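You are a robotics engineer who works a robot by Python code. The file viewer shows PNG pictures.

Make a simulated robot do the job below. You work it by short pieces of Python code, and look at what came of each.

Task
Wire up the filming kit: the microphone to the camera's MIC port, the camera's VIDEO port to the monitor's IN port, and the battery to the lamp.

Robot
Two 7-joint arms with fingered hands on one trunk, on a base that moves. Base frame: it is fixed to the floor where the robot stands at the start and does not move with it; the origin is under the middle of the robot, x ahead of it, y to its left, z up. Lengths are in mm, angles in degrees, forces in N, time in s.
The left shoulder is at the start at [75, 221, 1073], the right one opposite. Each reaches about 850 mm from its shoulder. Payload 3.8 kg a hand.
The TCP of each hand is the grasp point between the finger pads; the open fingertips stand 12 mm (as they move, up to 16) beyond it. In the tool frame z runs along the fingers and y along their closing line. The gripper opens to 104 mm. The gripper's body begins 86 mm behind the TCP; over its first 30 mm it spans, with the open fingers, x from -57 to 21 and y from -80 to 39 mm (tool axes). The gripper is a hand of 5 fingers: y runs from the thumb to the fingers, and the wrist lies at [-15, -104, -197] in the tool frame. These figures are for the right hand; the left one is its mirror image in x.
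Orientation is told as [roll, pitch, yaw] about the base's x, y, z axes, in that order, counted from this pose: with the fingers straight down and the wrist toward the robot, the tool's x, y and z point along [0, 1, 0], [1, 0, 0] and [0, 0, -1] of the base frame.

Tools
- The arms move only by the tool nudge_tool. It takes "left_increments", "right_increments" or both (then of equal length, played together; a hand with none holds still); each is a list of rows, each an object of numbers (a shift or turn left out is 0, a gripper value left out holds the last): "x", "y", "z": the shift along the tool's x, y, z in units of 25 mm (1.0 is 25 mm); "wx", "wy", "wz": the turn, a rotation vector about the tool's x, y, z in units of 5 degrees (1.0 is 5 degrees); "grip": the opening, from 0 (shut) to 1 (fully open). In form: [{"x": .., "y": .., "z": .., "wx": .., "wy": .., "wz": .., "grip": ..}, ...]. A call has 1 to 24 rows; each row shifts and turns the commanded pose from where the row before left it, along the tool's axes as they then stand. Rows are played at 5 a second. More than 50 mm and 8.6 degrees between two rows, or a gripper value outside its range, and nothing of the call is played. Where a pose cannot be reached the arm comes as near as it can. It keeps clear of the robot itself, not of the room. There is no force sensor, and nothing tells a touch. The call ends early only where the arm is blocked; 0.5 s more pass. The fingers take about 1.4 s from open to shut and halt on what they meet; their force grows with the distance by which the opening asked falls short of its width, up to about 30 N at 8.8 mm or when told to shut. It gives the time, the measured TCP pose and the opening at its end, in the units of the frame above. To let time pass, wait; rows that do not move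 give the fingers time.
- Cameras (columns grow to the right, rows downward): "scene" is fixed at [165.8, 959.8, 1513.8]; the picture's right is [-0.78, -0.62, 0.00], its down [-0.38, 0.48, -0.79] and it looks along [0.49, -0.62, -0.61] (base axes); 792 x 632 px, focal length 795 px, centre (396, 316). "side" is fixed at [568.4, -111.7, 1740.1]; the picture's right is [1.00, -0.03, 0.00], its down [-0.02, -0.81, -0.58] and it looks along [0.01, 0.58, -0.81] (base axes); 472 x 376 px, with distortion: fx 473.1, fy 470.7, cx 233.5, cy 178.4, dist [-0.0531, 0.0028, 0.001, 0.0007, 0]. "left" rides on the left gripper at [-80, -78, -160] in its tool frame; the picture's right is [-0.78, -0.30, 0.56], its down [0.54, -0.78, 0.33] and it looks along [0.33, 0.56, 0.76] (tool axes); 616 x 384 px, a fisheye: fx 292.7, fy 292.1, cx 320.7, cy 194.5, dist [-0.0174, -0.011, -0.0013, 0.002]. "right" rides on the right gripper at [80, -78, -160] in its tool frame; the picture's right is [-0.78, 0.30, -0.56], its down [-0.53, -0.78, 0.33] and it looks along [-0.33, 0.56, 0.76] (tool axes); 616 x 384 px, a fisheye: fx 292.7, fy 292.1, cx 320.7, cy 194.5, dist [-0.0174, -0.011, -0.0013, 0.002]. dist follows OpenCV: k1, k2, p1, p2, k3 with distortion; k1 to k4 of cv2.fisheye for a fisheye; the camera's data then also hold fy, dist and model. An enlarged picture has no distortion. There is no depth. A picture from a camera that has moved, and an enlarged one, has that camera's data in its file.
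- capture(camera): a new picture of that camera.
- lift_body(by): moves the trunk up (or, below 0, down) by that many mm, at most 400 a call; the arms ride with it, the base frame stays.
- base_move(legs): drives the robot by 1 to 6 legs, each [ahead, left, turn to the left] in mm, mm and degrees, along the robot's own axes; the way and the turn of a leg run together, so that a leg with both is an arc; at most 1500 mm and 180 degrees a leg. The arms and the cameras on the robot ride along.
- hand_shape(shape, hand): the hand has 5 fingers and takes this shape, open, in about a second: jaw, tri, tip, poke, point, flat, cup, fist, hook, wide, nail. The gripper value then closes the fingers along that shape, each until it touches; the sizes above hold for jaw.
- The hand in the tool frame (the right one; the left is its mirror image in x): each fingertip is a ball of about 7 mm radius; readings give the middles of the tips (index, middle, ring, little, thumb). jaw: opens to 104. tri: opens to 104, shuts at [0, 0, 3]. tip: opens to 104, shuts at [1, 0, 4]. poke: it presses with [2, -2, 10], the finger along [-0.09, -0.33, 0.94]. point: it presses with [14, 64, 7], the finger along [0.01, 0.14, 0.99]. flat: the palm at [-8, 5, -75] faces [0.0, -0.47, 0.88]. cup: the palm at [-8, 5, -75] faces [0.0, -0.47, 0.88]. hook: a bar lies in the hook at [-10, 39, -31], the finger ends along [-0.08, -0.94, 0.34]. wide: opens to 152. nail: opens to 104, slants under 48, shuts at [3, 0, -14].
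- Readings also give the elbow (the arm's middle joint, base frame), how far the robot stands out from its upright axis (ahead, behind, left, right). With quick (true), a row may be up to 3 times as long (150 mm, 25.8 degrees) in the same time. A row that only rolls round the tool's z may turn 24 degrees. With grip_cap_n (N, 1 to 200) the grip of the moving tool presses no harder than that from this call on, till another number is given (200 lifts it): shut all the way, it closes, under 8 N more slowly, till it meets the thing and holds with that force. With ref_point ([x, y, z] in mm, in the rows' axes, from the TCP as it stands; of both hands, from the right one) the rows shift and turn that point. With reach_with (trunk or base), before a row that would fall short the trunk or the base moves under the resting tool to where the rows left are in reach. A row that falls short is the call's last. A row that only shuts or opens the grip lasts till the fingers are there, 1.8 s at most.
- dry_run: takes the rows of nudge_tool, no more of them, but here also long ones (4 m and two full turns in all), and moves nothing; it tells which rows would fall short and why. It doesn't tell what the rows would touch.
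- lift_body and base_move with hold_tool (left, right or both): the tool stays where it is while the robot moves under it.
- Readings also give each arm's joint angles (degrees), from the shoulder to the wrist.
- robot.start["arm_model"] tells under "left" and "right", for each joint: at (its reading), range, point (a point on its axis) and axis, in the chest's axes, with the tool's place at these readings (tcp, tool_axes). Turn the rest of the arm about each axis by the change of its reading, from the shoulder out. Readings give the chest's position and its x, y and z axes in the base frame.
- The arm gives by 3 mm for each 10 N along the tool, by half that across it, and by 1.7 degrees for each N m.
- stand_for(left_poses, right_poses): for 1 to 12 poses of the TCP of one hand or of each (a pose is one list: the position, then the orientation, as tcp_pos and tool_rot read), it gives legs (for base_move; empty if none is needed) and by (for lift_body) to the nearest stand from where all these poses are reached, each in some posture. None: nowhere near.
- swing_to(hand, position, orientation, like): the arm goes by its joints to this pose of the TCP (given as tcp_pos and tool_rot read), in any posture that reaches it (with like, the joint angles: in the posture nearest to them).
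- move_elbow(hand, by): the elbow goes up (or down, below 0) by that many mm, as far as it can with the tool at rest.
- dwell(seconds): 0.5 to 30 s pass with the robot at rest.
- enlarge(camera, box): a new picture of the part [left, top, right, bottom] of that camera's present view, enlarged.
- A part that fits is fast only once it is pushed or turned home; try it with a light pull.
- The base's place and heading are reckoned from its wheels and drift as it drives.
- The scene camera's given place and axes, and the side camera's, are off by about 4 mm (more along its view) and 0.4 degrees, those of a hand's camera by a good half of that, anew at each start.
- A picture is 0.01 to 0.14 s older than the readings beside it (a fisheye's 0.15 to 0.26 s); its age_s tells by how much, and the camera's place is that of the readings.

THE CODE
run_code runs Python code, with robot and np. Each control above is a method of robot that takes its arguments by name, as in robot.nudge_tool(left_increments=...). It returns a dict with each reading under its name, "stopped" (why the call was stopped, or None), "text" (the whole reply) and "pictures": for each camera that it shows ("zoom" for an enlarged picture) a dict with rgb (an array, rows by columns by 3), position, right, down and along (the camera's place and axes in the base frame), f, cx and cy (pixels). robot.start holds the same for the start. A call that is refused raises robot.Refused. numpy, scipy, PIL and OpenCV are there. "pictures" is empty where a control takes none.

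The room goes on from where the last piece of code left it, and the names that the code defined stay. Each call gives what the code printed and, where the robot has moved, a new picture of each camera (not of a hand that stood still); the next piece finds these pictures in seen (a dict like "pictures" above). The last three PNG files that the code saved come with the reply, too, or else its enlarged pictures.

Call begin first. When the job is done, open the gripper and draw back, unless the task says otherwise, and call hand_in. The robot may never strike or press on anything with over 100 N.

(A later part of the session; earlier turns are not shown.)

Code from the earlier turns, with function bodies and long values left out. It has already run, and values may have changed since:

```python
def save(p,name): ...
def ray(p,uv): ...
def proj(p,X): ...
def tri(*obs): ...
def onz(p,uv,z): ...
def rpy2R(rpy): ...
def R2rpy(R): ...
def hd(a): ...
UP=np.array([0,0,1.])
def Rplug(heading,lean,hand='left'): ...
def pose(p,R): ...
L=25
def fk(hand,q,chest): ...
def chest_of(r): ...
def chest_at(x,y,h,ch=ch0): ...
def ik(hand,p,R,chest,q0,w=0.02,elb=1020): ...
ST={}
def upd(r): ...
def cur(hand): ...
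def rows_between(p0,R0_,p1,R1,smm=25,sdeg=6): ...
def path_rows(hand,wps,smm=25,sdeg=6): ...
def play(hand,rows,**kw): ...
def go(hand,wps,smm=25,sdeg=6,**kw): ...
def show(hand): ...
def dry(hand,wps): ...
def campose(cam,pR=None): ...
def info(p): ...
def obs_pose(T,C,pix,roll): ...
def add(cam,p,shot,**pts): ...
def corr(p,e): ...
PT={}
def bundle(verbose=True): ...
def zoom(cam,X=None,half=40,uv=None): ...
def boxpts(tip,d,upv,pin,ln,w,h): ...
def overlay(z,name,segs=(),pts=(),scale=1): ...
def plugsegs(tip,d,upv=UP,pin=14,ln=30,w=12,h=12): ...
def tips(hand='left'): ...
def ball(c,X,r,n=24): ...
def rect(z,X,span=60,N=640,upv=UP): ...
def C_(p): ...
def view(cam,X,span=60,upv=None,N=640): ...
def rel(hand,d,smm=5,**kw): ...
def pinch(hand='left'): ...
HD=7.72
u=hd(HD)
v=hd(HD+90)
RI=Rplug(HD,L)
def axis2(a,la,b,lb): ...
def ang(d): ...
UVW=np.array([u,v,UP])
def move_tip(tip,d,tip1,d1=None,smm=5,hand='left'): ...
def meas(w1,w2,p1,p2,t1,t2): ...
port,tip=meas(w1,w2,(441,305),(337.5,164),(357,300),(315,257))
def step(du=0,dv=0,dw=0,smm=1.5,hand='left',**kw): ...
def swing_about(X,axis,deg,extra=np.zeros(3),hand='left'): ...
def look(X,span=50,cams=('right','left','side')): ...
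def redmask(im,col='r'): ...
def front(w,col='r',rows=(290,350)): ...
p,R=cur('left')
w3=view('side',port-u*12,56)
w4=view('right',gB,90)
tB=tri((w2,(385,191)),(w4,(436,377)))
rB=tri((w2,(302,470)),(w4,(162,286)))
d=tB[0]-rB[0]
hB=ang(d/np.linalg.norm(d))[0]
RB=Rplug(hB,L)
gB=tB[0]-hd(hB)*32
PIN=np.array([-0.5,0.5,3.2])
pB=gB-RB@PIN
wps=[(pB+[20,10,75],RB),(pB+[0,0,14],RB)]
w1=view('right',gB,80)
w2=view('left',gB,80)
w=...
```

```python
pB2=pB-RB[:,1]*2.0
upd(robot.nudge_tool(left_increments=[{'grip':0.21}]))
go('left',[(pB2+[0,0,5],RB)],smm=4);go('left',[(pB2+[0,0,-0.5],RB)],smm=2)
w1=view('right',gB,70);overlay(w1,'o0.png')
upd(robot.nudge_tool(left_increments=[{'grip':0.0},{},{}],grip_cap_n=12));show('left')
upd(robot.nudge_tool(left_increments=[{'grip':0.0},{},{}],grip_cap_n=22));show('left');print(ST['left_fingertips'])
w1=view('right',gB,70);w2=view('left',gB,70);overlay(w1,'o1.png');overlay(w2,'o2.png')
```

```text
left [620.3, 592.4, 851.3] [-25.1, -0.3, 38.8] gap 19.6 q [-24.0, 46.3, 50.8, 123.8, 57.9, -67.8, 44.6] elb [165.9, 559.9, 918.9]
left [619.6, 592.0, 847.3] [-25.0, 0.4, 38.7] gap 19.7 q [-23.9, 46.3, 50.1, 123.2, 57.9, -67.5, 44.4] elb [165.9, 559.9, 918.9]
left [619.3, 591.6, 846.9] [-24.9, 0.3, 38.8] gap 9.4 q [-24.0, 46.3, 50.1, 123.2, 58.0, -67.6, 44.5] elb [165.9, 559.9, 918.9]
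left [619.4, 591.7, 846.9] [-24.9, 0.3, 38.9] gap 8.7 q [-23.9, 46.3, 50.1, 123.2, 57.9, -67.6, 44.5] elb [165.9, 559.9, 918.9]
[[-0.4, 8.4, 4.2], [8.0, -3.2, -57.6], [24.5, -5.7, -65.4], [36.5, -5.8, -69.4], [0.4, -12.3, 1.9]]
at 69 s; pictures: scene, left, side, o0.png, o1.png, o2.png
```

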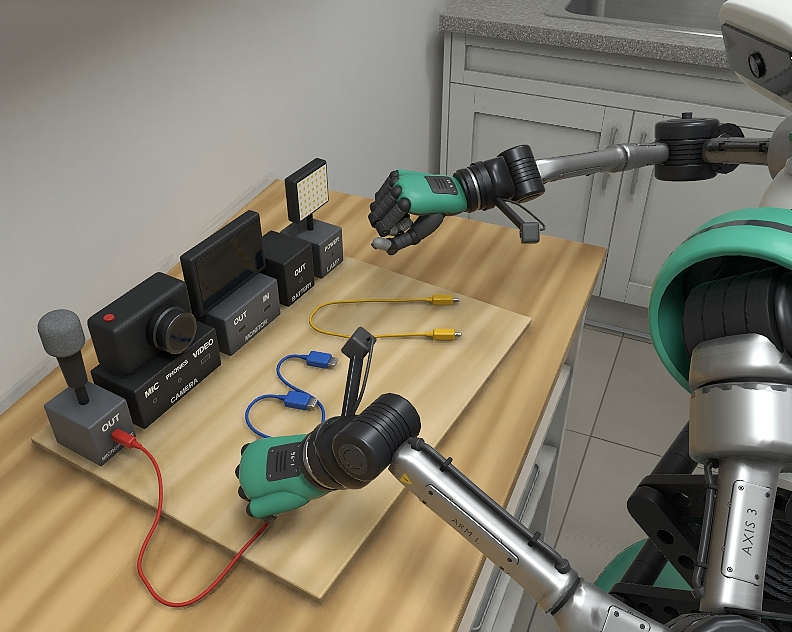

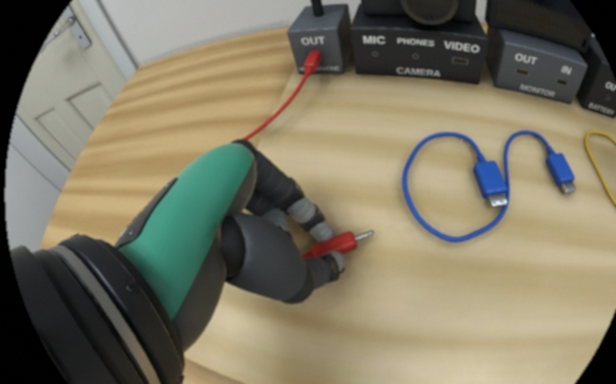

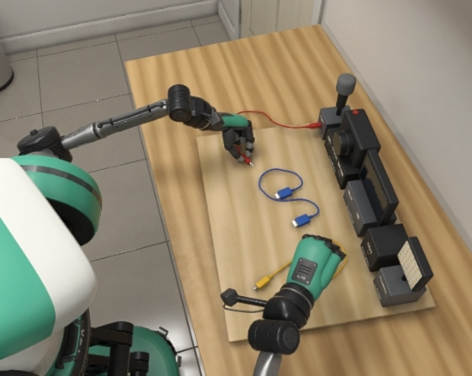

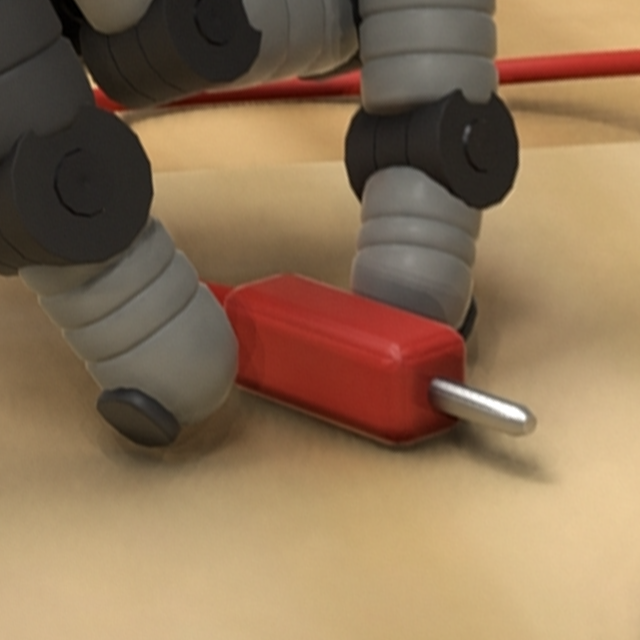

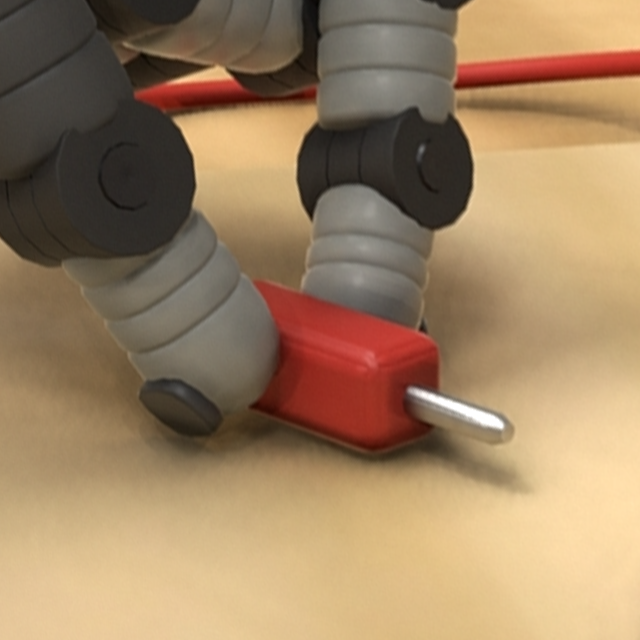

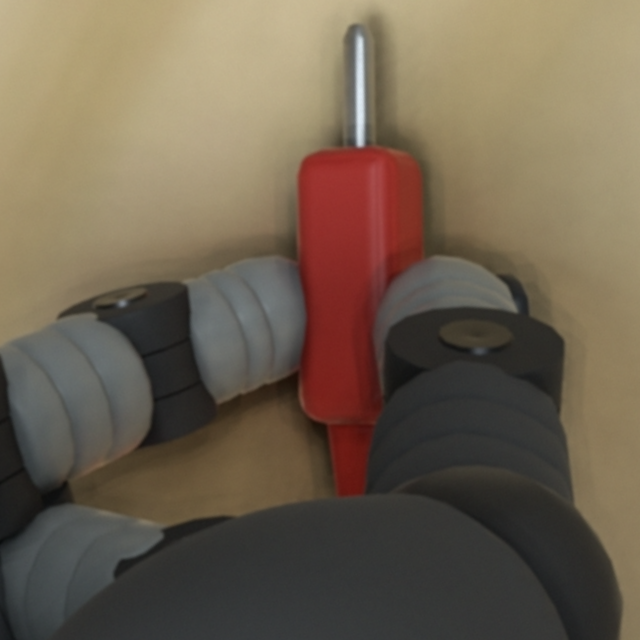

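```python
PIN=np.array([-0.5,-2,3.2])
rel('left',[0,0,35],smm=6)
r=upd(robot.move_elbow(hand='left',by=90));show('left')
tgt=PT['mic']-u*(25+33)+UP*5+v*3
wps=[(np.array([690,600,890.]),Rplug(-15,L)),(tgt-RI@PIN,RI)]
go('left',wps[:1],smm=10,sdeg=4)
go('left',wps[1:],smm=8,sdeg=3)
w1,w2,w3=look(PT['mic']-u*35,95)
```

```text
left [620.6, 591.3, 881.7] [-24.9, 0.3, 38.9] gap 8.7 q [-22.9, 49.1, 53.7, 123.9, 60.8, -71.9, 45.8] elb [176.8, 571.1, 930.1]
left [621.6, 593.3, 881.3] [-25.0, 0.3, 38.7] gap 8.3 q [-53.9, 58.9, 70.8, 124.0, 69.5, -55.1, 54.4] elb [149.8, 598.0, 1016.3]
left [688.3, 598.1, 889.8] [-25.1, 0.0, 75.0] gap 8.2 q [-40.7, 80.7, 53.1, 121.0, 43.5, -77.3, 110.9] elb [254.6, 627.6, 1052.5]
left [763.3, 605.9, 872.4] [-24.8, 0.0, 97.4] gap 7.8 q [-46.6, 109.7, 49.5, 100.4, 53.8, -83.1, 139.6] elb [379.5, 601.7, 1113.6]
at 77 s; pictures: scene, left, side, o0.png, o1.png, o2.png
```

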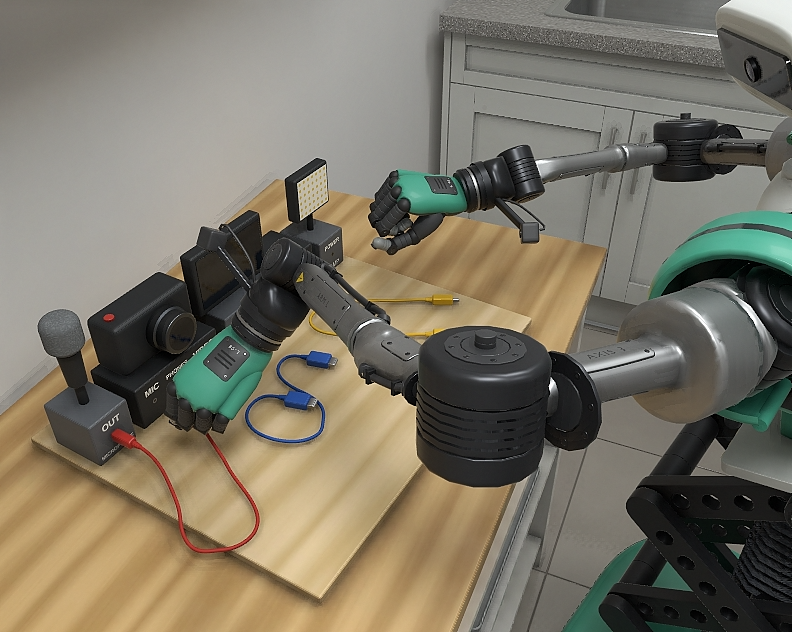

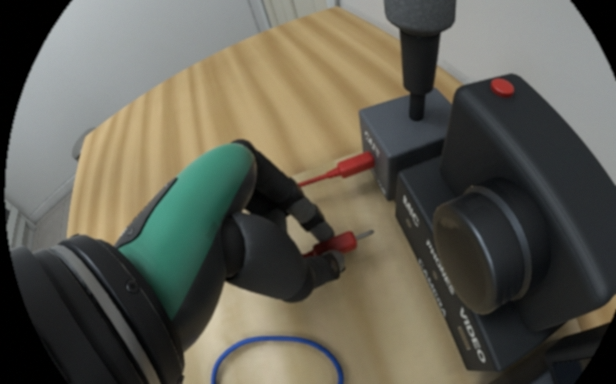

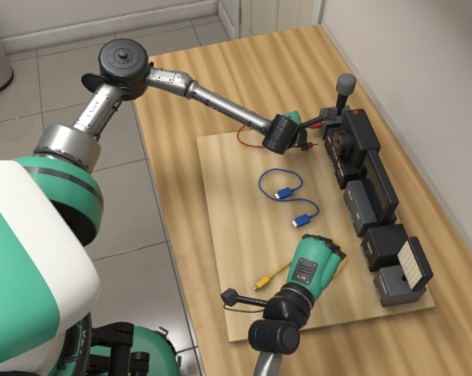

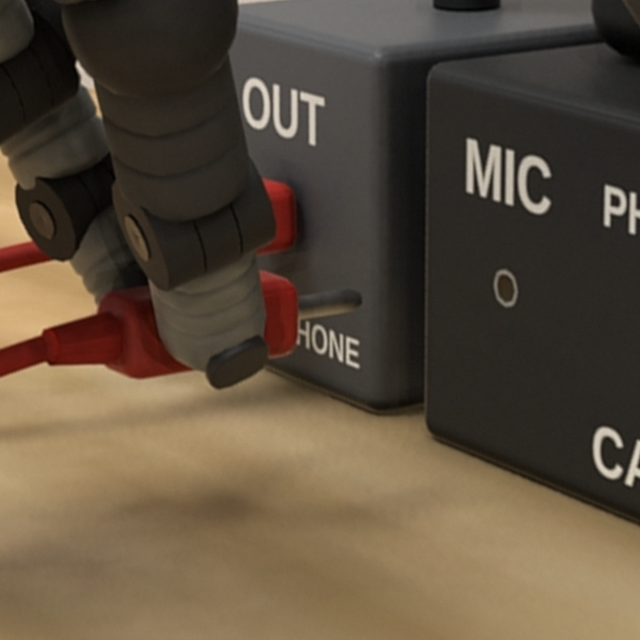

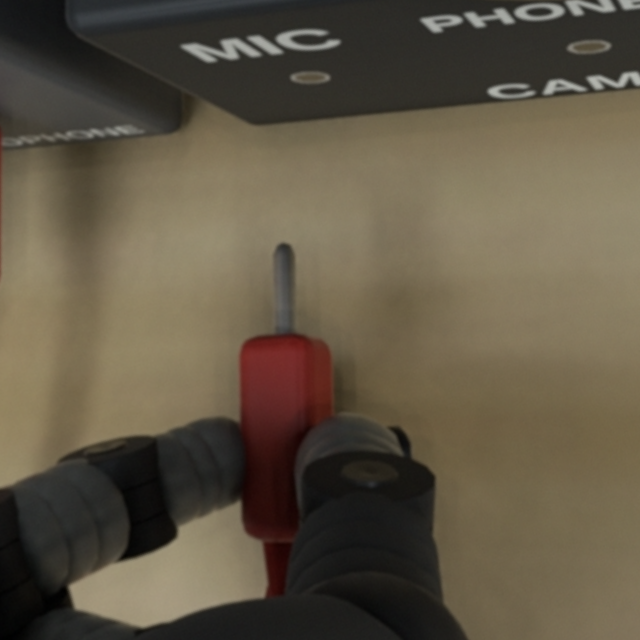

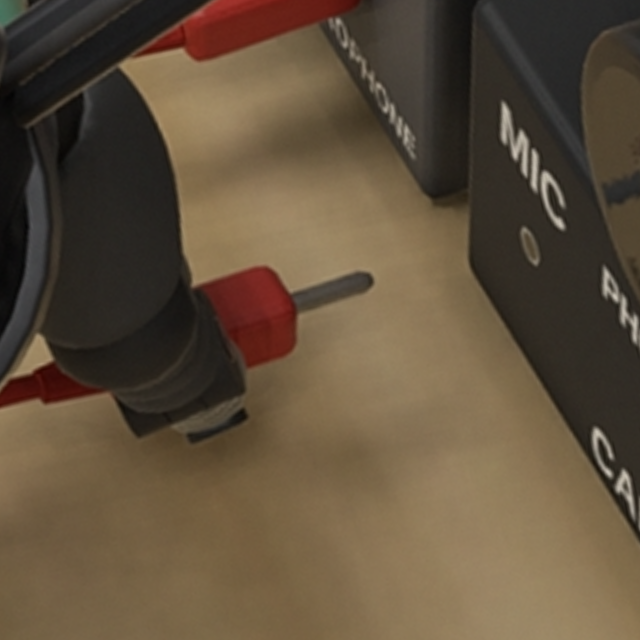

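```python
port,tip=meas(w1,w2,(506,288),(310,77.5),(361,298),(284,243))
d=axis2(w1,[(361,298),(50,346)],w2,[(284,243),(285.5,333)]);print(ang(d))
print(ang(axis2(w1,[(361,298),(50,346)],w3,[(373,279),(42,388)])))
move_tip(tip,d,port-u*5,u,smm=4)
w1,w2=look(port-u*14,56,('right','left'))
```

```text
port [822.93 611.33 862.57] 0.51 tip [797.58 611.51 863.7 ] 0.25 port-tip uvw [25.09 -3.59 -1.13]
(np.float64(9.3), np.float64(-0.96))
(np.float64(6.84), np.float64(-0.21))
left [783.6, 606.3, 869.1] [-25.8, 0.2, 96.5] gap 7.8 q [-48.2, 112.7, 49.6, 96.4, 54.6, -79.7, 139.4] elb [393.5, 592.8, 1120.2]
at 79 s; pictures: scene, left, side, o0.png, o1.png
```

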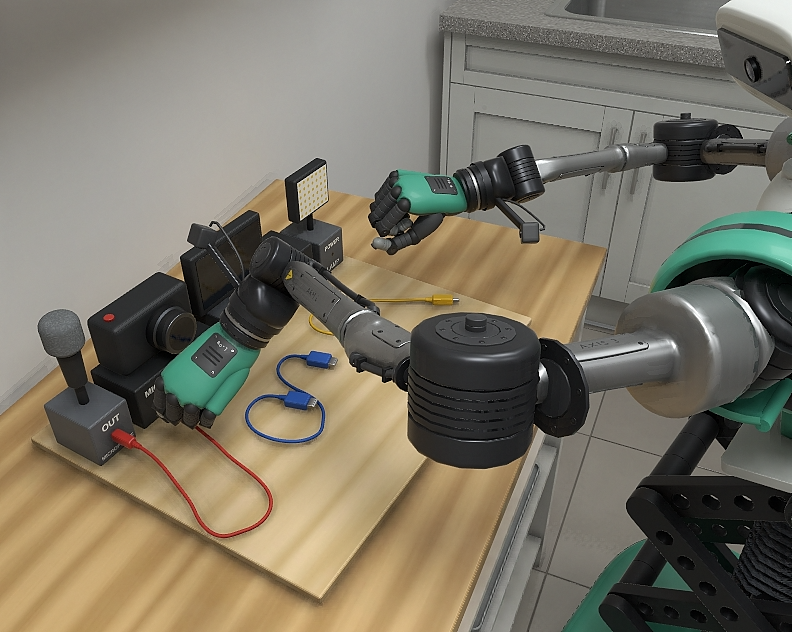

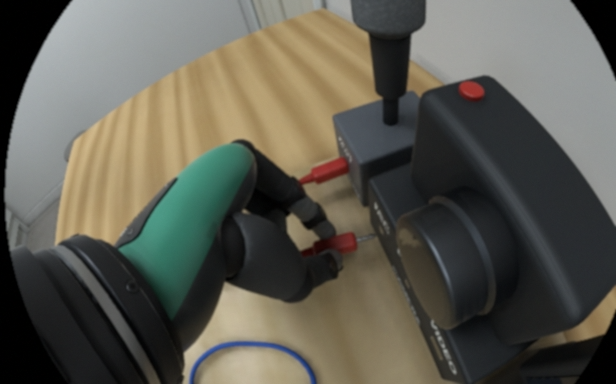

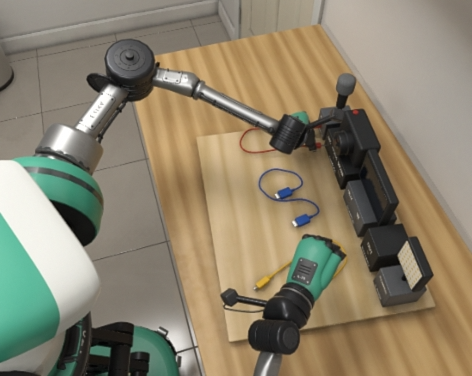

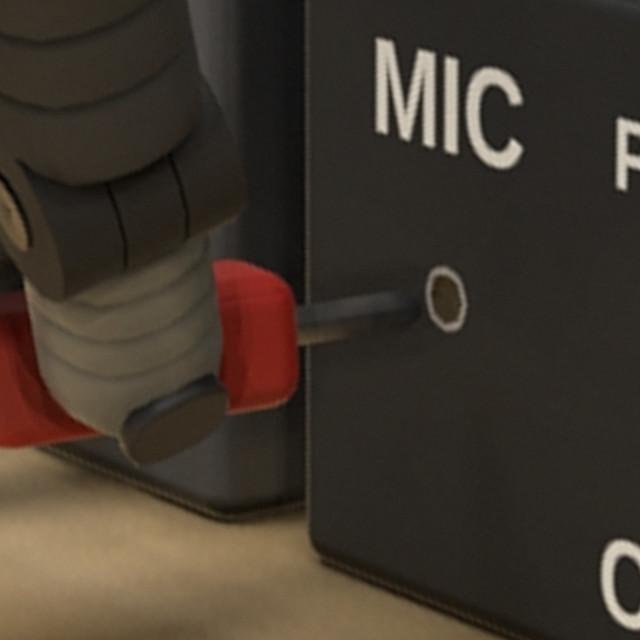

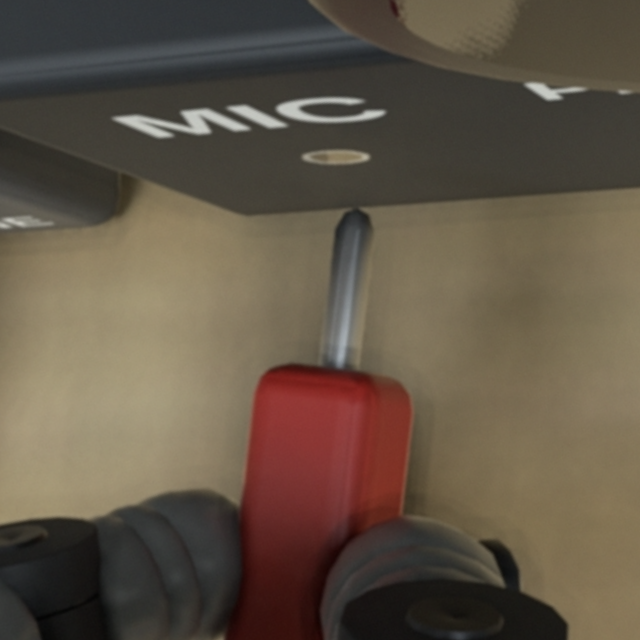

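```python
port,tip=meas(w1,w2,(446.5,299),(336,157),(422,305),(357,209))
d=axis2(w1,[(422,305),(300,326)],w2,[(357,209),(340,368)]);print(ang(d),ST['left_fingertips'])
d=hd(ang(d)[0])
move_tip(tip,d,port-u*4,u,smm=2)
w1,w2=look(port-u*20,70,('right','left'))
```

```text
port [822.93 610.22 862.59] 0.68 tip [818.56 607.24 863.24] 0.47 port-tip uvw [ 4.73  2.38 -0.65]
(np.float64(0.17), np.float64(2.1)) [[-2.2, 10.4, 4.7], [8.1, -2.1, -59.5], [24.9, -4.2, -66.4], [36.5, -5.8, -69.4], [0.4, -11.0, 2.0]]
left [784.1, 604.4, 870.9] [-26.3, 0.0, 103.6] gap 7.8 q [-49.7, 116.9, 50.1, 93.6, 57.3, -84.1, 145.9] elb [410.0, 584.9, 1125.2]
at 80 s; pictures: scene, left, side, o0.png, o1.png
```

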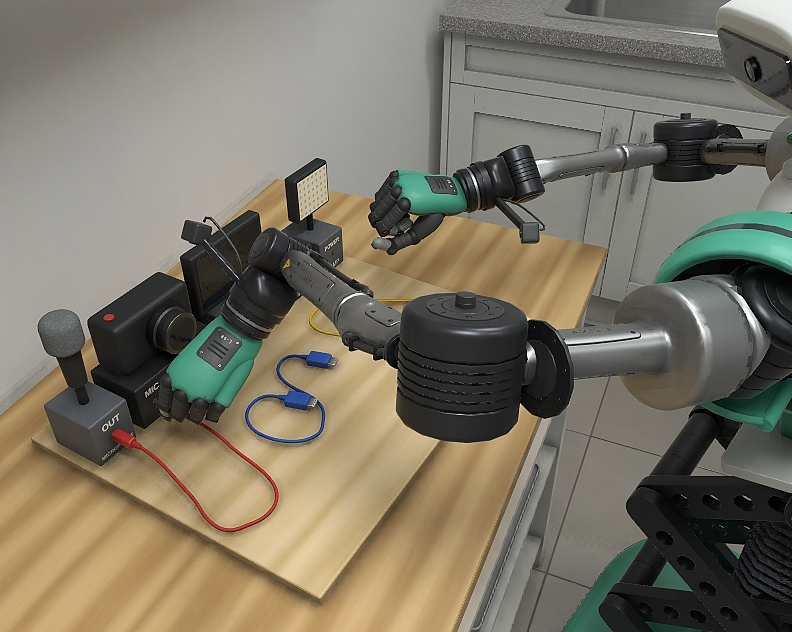

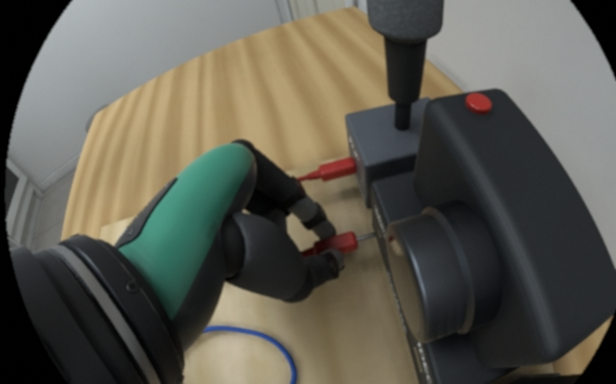

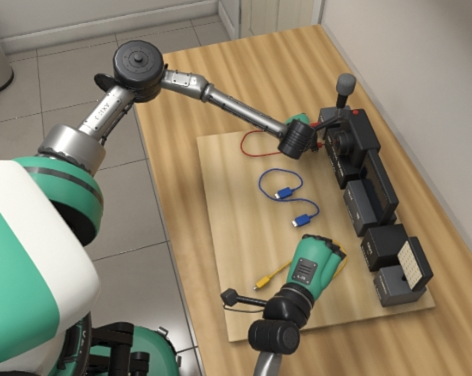

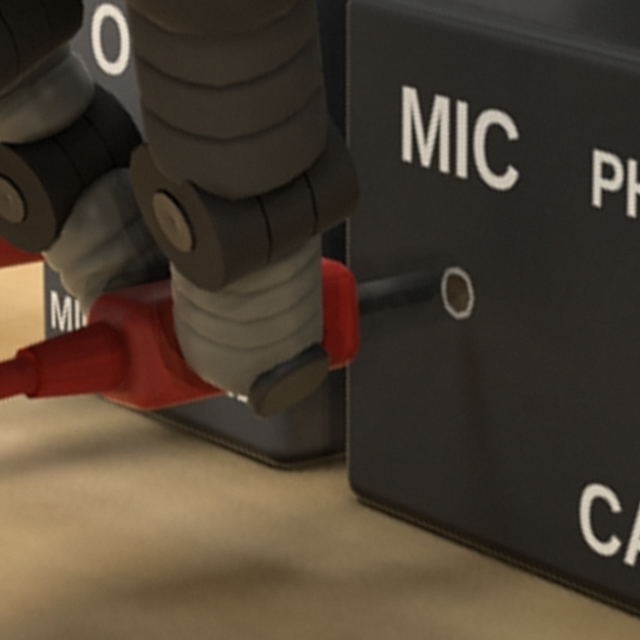

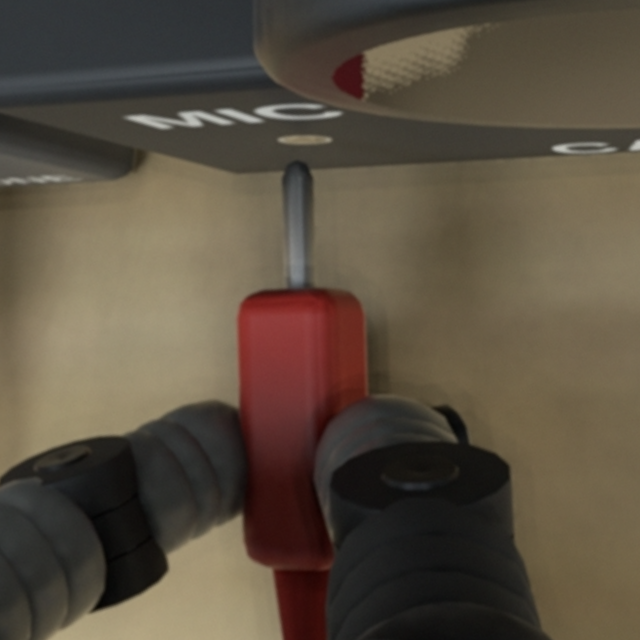

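```python
port,tip=meas(w1,w2,(457.5,293),(305,140),(441,282),(298,161))
d=axis2(w1,[(441,282),(27,371)],w2,[(298,161),(300.5,289)]);print(ang(d),ST['left_fingertips'])
move_tip(tip,d,port-u*1.5,u,smm=2)
w1,w2=look(port-u*12,48,('right','left'))
```

```text
port [822.68 612.01 862.41] 0.11 tip [820.27 611.73 864.04] 0.22 port-tip uvw [ 2.43 -0.05 -1.63]
(np.float64(8.15), np.float64(1.89)) [[-2.2, 10.4, 4.7], [8.1, -2.1, -59.5], [24.9, -4.2, -66.4], [36.5, -5.8, -69.4], [-0.8, -10.7, 2.5]]
left [785.0, 604.5, 868.5] [-24.3, -0.2, 103.1] gap 7.9 q [-49.9, 117.7, 50.1, 92.0, 58.8, -84.1, 143.6] elb [413.3, 578.9, 1127.5]
at 81 s; pictures: scene, side, o0.png, o1.png
```

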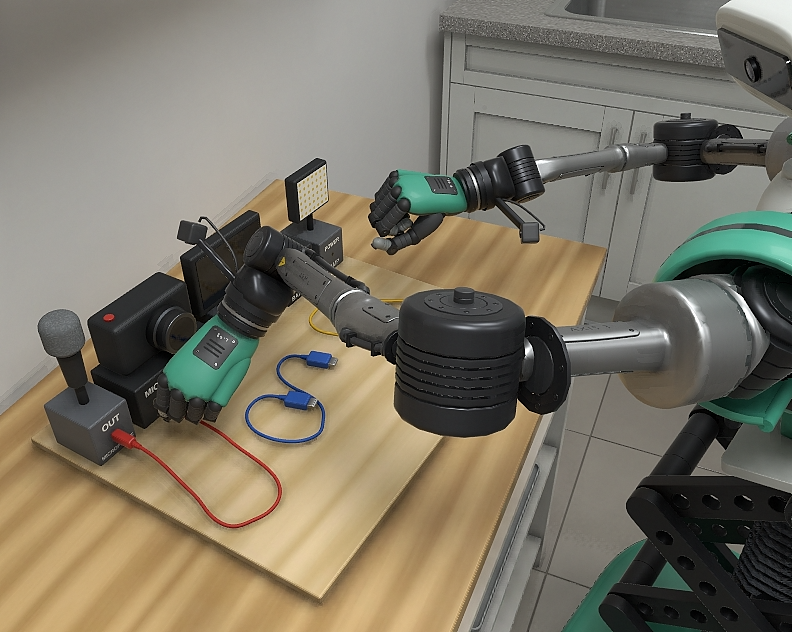

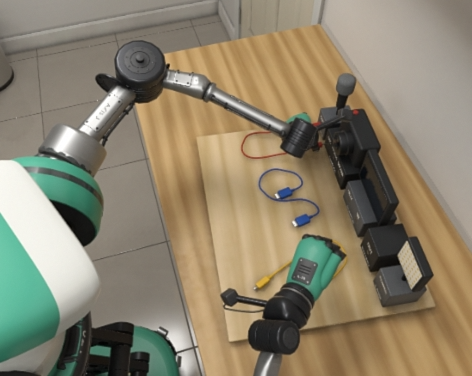

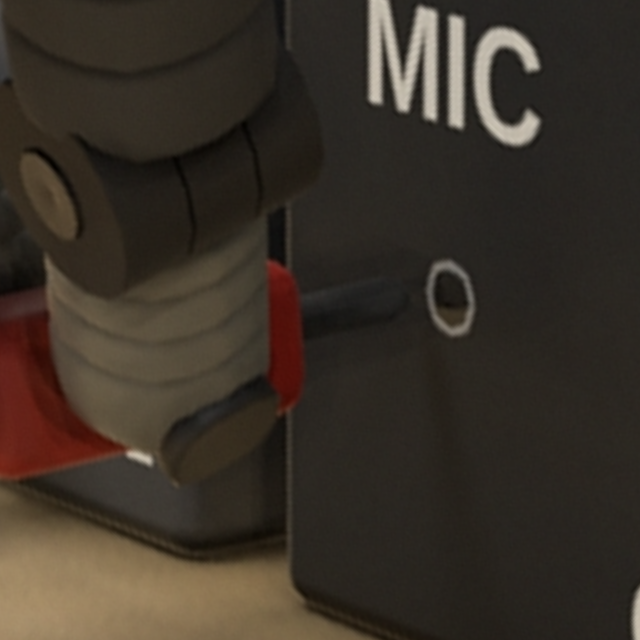

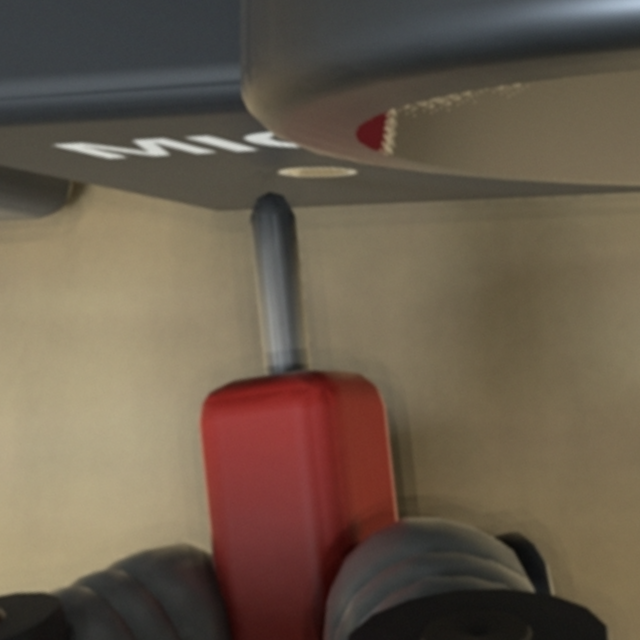

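```python
port,tip=meas(w1,w2,(450.5,298),(318,172),(408,297),(271,194))
print(ST['left_fingertips'],ST['left_finger_gap'])
upd(robot.dwell(seconds=2))
print(ST['left_fingertips'],ST['left_finger_gap'])
w1,w2=look(port-u*20,70,('right','left'))
```

```text
port [822.2  611.71 862.56] 0.47 tip [820.37 615.45 862.08] 0.65 port-tip uvw [ 1.31 -3.96  0.49]
[[-2.2, 10.4, 4.7], [8.1, -2.1, -59.5], [24.9, -4.2, -66.4], [36.5, -5.8, -69.4], [-2.0, -11.5, 3.9]] 7.9
[[-2.2, 10.4, 4.7], [8.1, -2.1, -59.5], [24.9, -4.2, -66.4], [36.5, -5.8, -69.4], [-1.9, -12.5, 2.3]] 7.9
at 83 s; pictures: scene, side, o0.png, o1.png
```

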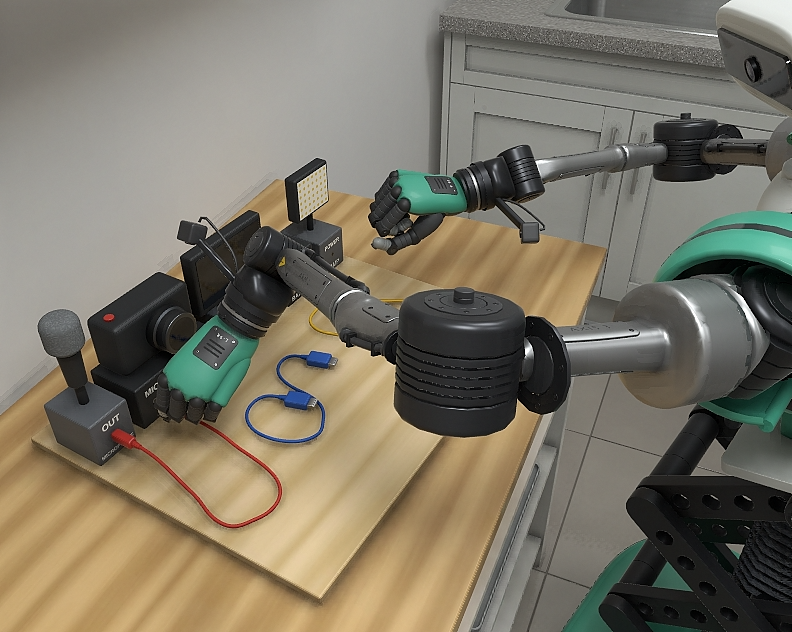

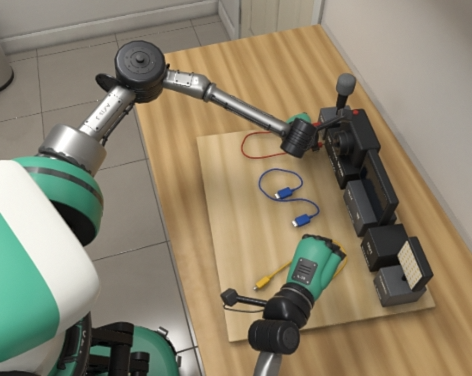

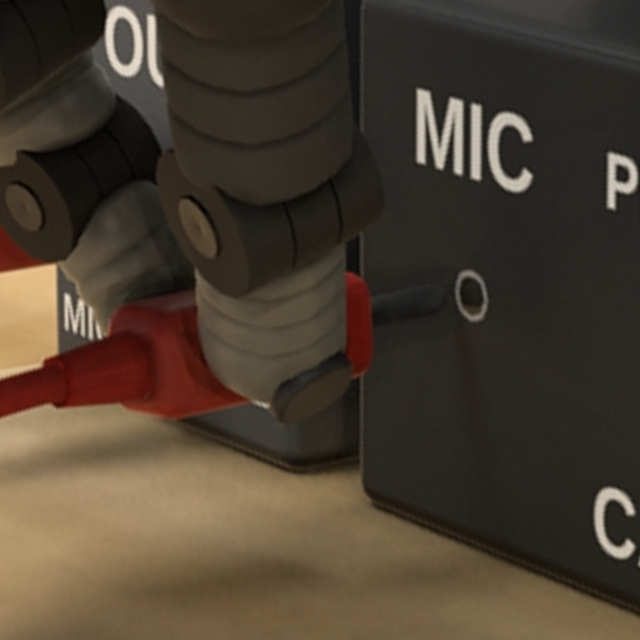

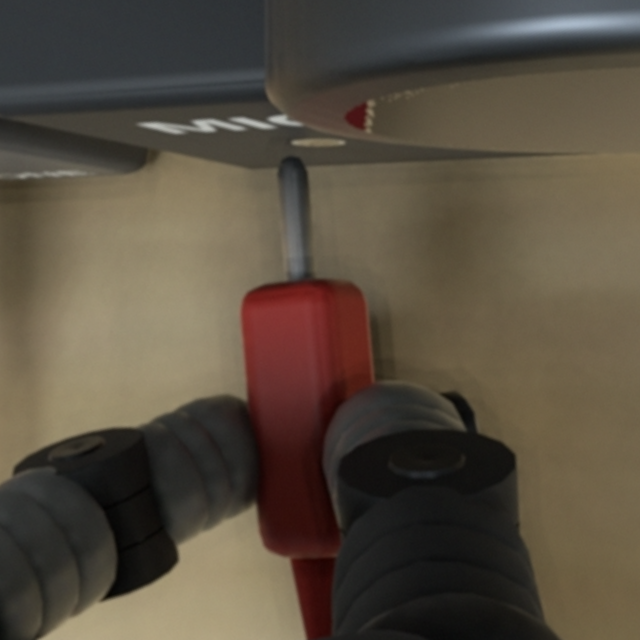

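```python
port,tip=meas(w1,w2,(471.5,295.5),(319,142.5),(446,296),(291,157))
d=axis2(w1,[(446,296),(54,383)],w2,[(291,157),(300,279)]);print(ang(d))
move_tip(tip,hd(HD+3),port-u*1.5,u,smm=2)
w1,w2=look(port-u*12,48,('right','left'));print(ST['left_fingertips'])
```

```text
port [822.07 611.4  862.65] 0.53 tip [820.37 614.65 862.11] 0.74 port-tip uvw [ 1.24 -3.45  0.54]
(np.float64(11.96), np.float64(0.86))
left [784.8, 602.7, 868.7] [-24.1, -0.2, 100.1] gap 7.9 q [-49.2, 116.3, 49.7, 93.5, 57.6, -82.6, 141.6] elb [408.9, 585.1, 1122.1]
[[-2.2, 10.4, 4.7], [8.1, -2.1, -59.5], [24.9, -4.2, -66.4], [36.5, -5.8, -69.4], [-1.9, -12.5, 2.3]]
at 84 s; pictures: scene, side, o0.png, o1.png
```

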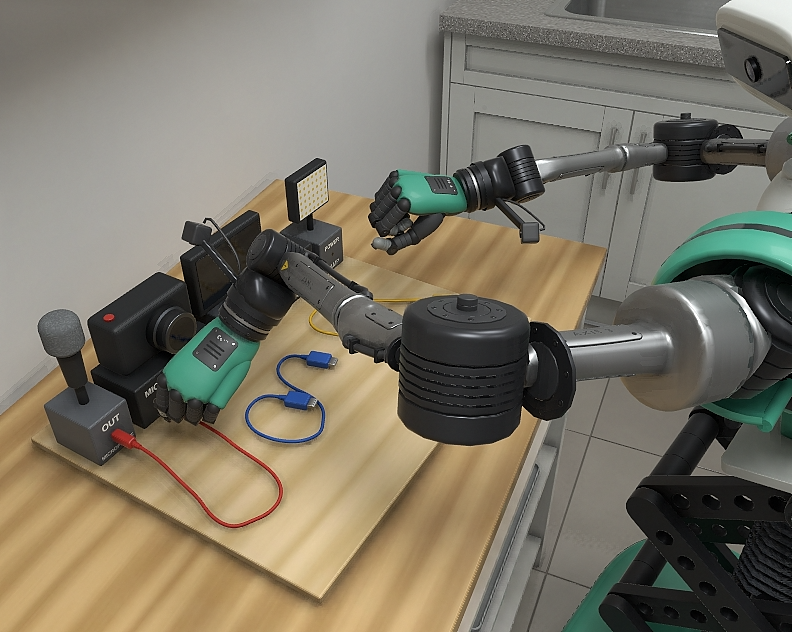

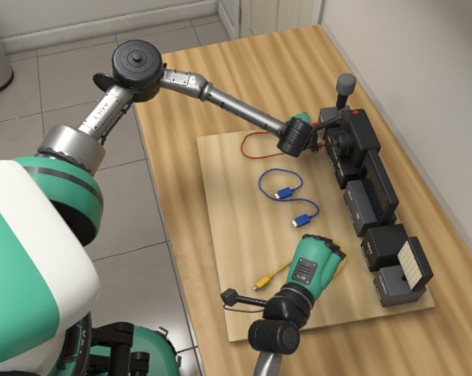

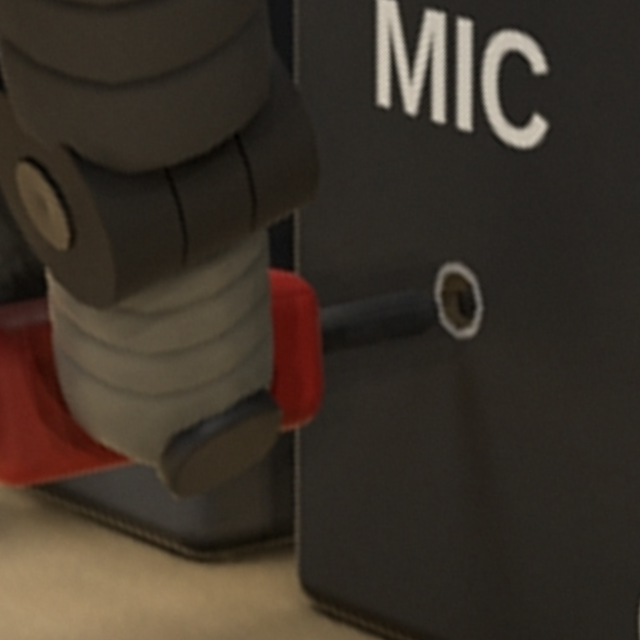

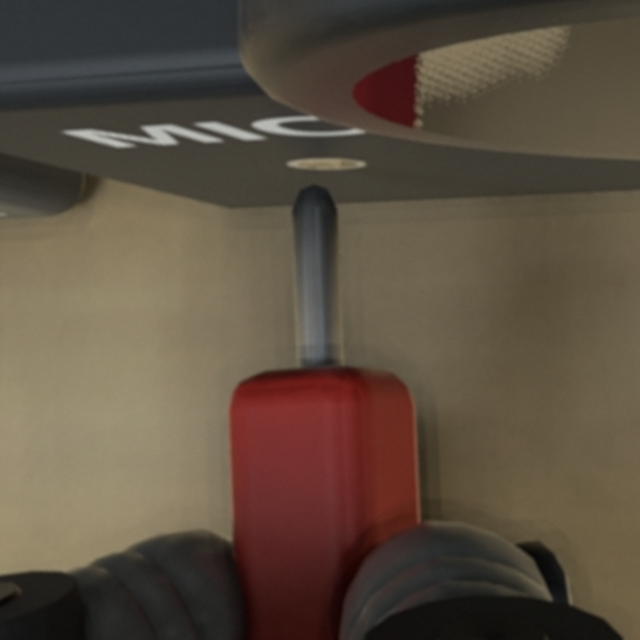

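```python
port,tip=meas(w1,w2,(459,300.5),(326,164),(438,308),(314,185))
e=UVW@(port-tip)
step(0.5,e[1],e[2]);step(6)
w1,w2=look(port-u*14,56,('right','left'));print(ST['left_fingertips'])
```

```text
port [822.2  610.68 862.61] 0.37 tip [820.71 611.62 862.02] 0.53 port-tip uvw [ 1.34 -1.13  0.59]
left [784.8, 602.9, 869.8] [-24.4, -0.3, 100.2] gap 7.9 q [-49.2, 116.5, 49.8, 93.4, 57.7, -82.7, 141.5] elb [405.1, 585.9, 1128.3]
left [790.2, 601.5, 870.5] [-24.1, -0.3, 100.2] gap 8.3 q [-49.6, 117.6, 49.9, 92.0, 58.4, -82.2, 141.2] elb [413.4, 582.7, 1127.7]
[[-0.9, 10.5, 4.1], [8.1, -2.1, -59.5], [24.9, -4.2, -66.4], [36.5, -5.8, -69.4], [-2.3, -11.9, 3.6]]
at 85 s; pictures: scene, left, side, o0.png, o1.png
```

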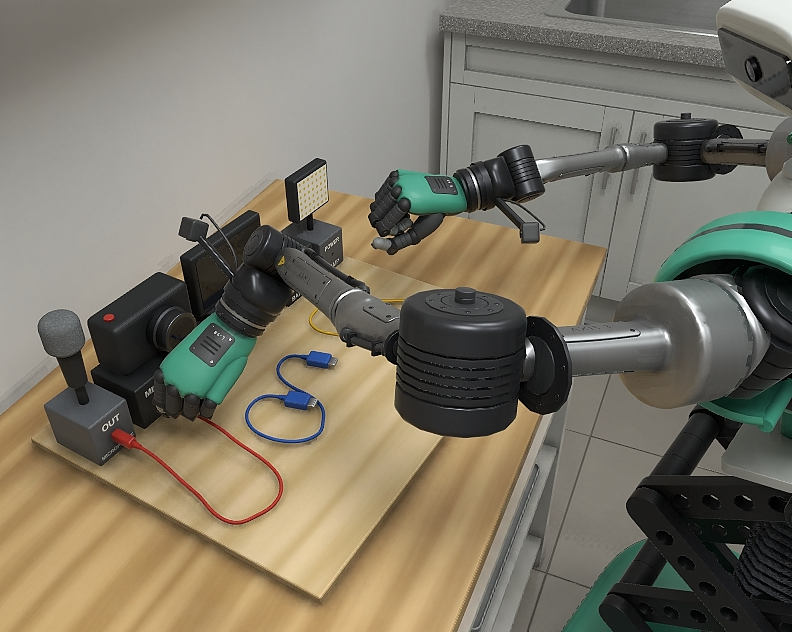

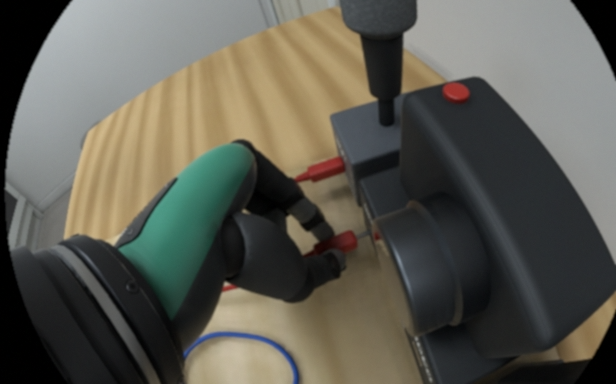

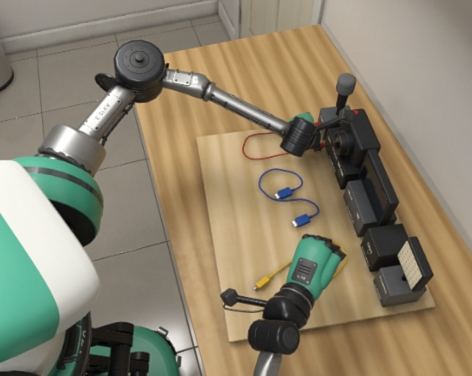

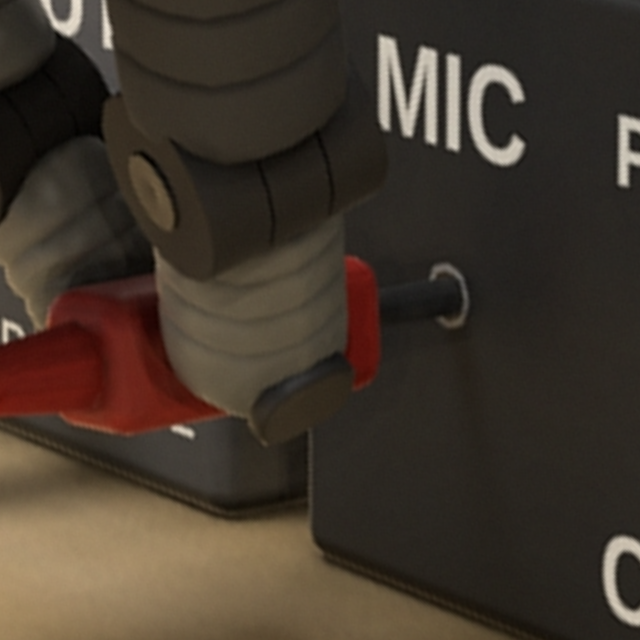

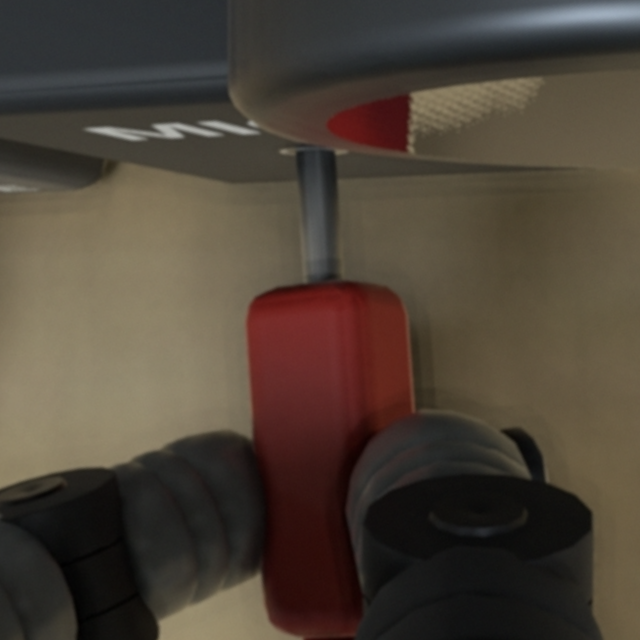

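```python
step(1,1.3,0);step(7)
w1,w2,w3=look(port-u*14,56);print(ST['left_fingertips'])
```

```text
left [790.8, 603.4, 870.6] [-24.1, -0.3, 100.2] gap 8.7 q [-49.6, 117.8, 50.0, 91.5, 58.5, -82.0, 140.9] elb [413.4, 582.7, 1127.7]
left [796.5, 605.5, 870.9] [-24.1, -0.4, 100.3] gap 7.1 q [-50.3, 119.1, 50.1, 89.5, 59.2, -81.4, 140.5] elb [420.3, 579.0, 1128.1]
[[-1.1, 9.9, 4.1], [8.1, -2.1, -59.5], [24.9, -4.2, -66.4], [36.5, -5.8, -69.4], [-0.1, -11.0, 2.4]]
at 87 s; pictures: scene, left, side, o0.png, o1.png, o2.png
```

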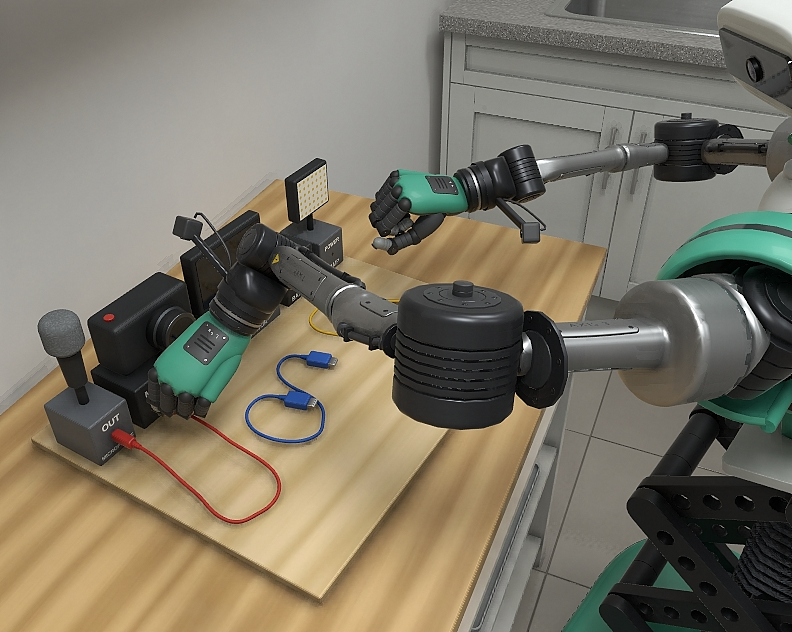

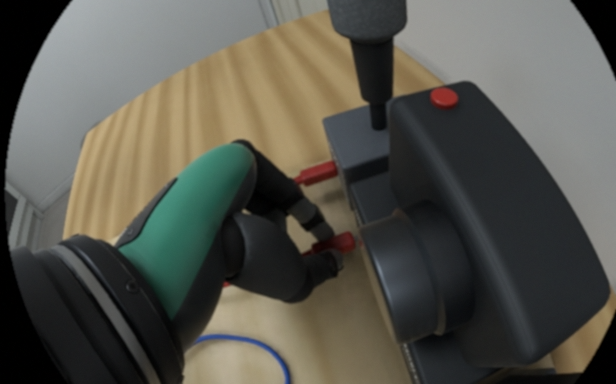

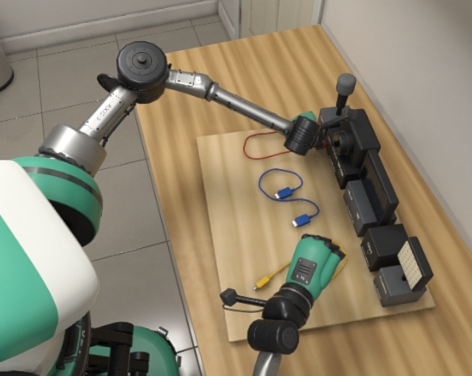

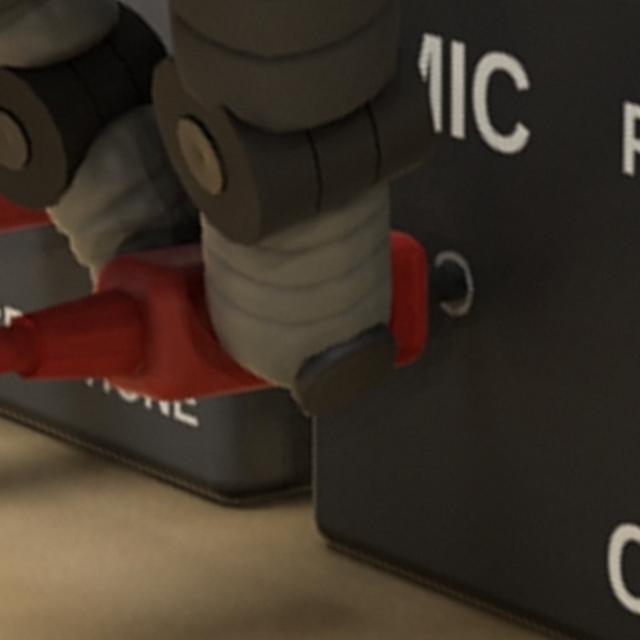

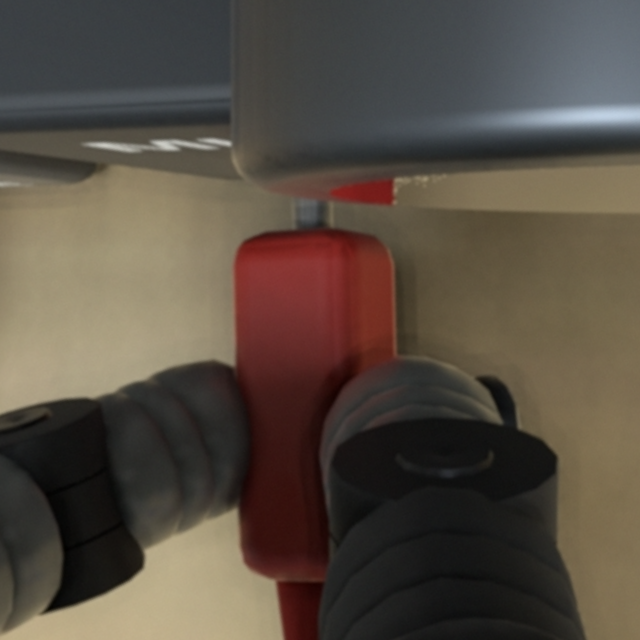

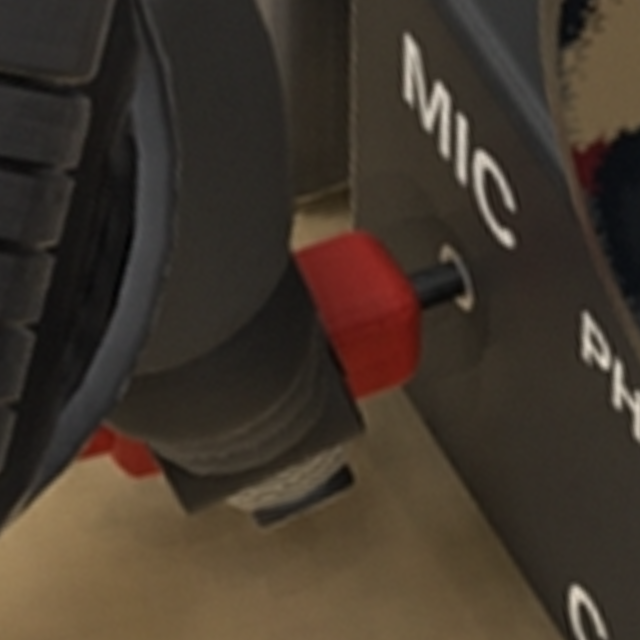

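```python
step(7,-0.2,-0.3,smm=1)
w1,w2,w3=look(port-u*14,56);print(ST['left_fingertips'],front(w3,rows=(270,340)))
```

```text
left [801.2, 606.8, 870.2] [-23.9, -0.4, 100.4] gap 7.1 q [-51.0, 120.3, 50.2, 87.7, 59.8, -80.9, 140.2] elb [424.1, 575.4, 1128.9]
[[-0.8, 10.1, 3.6], [8.1, -2.1, -59.5], [24.9, -4.2, -66.4], [36.5, -5.8, -69.4], [1.1, -10.5, 2.1]] 476.85714285714283
at 89 s; pictures: scene, left, side, o0.png, o1.png, o2.png
```

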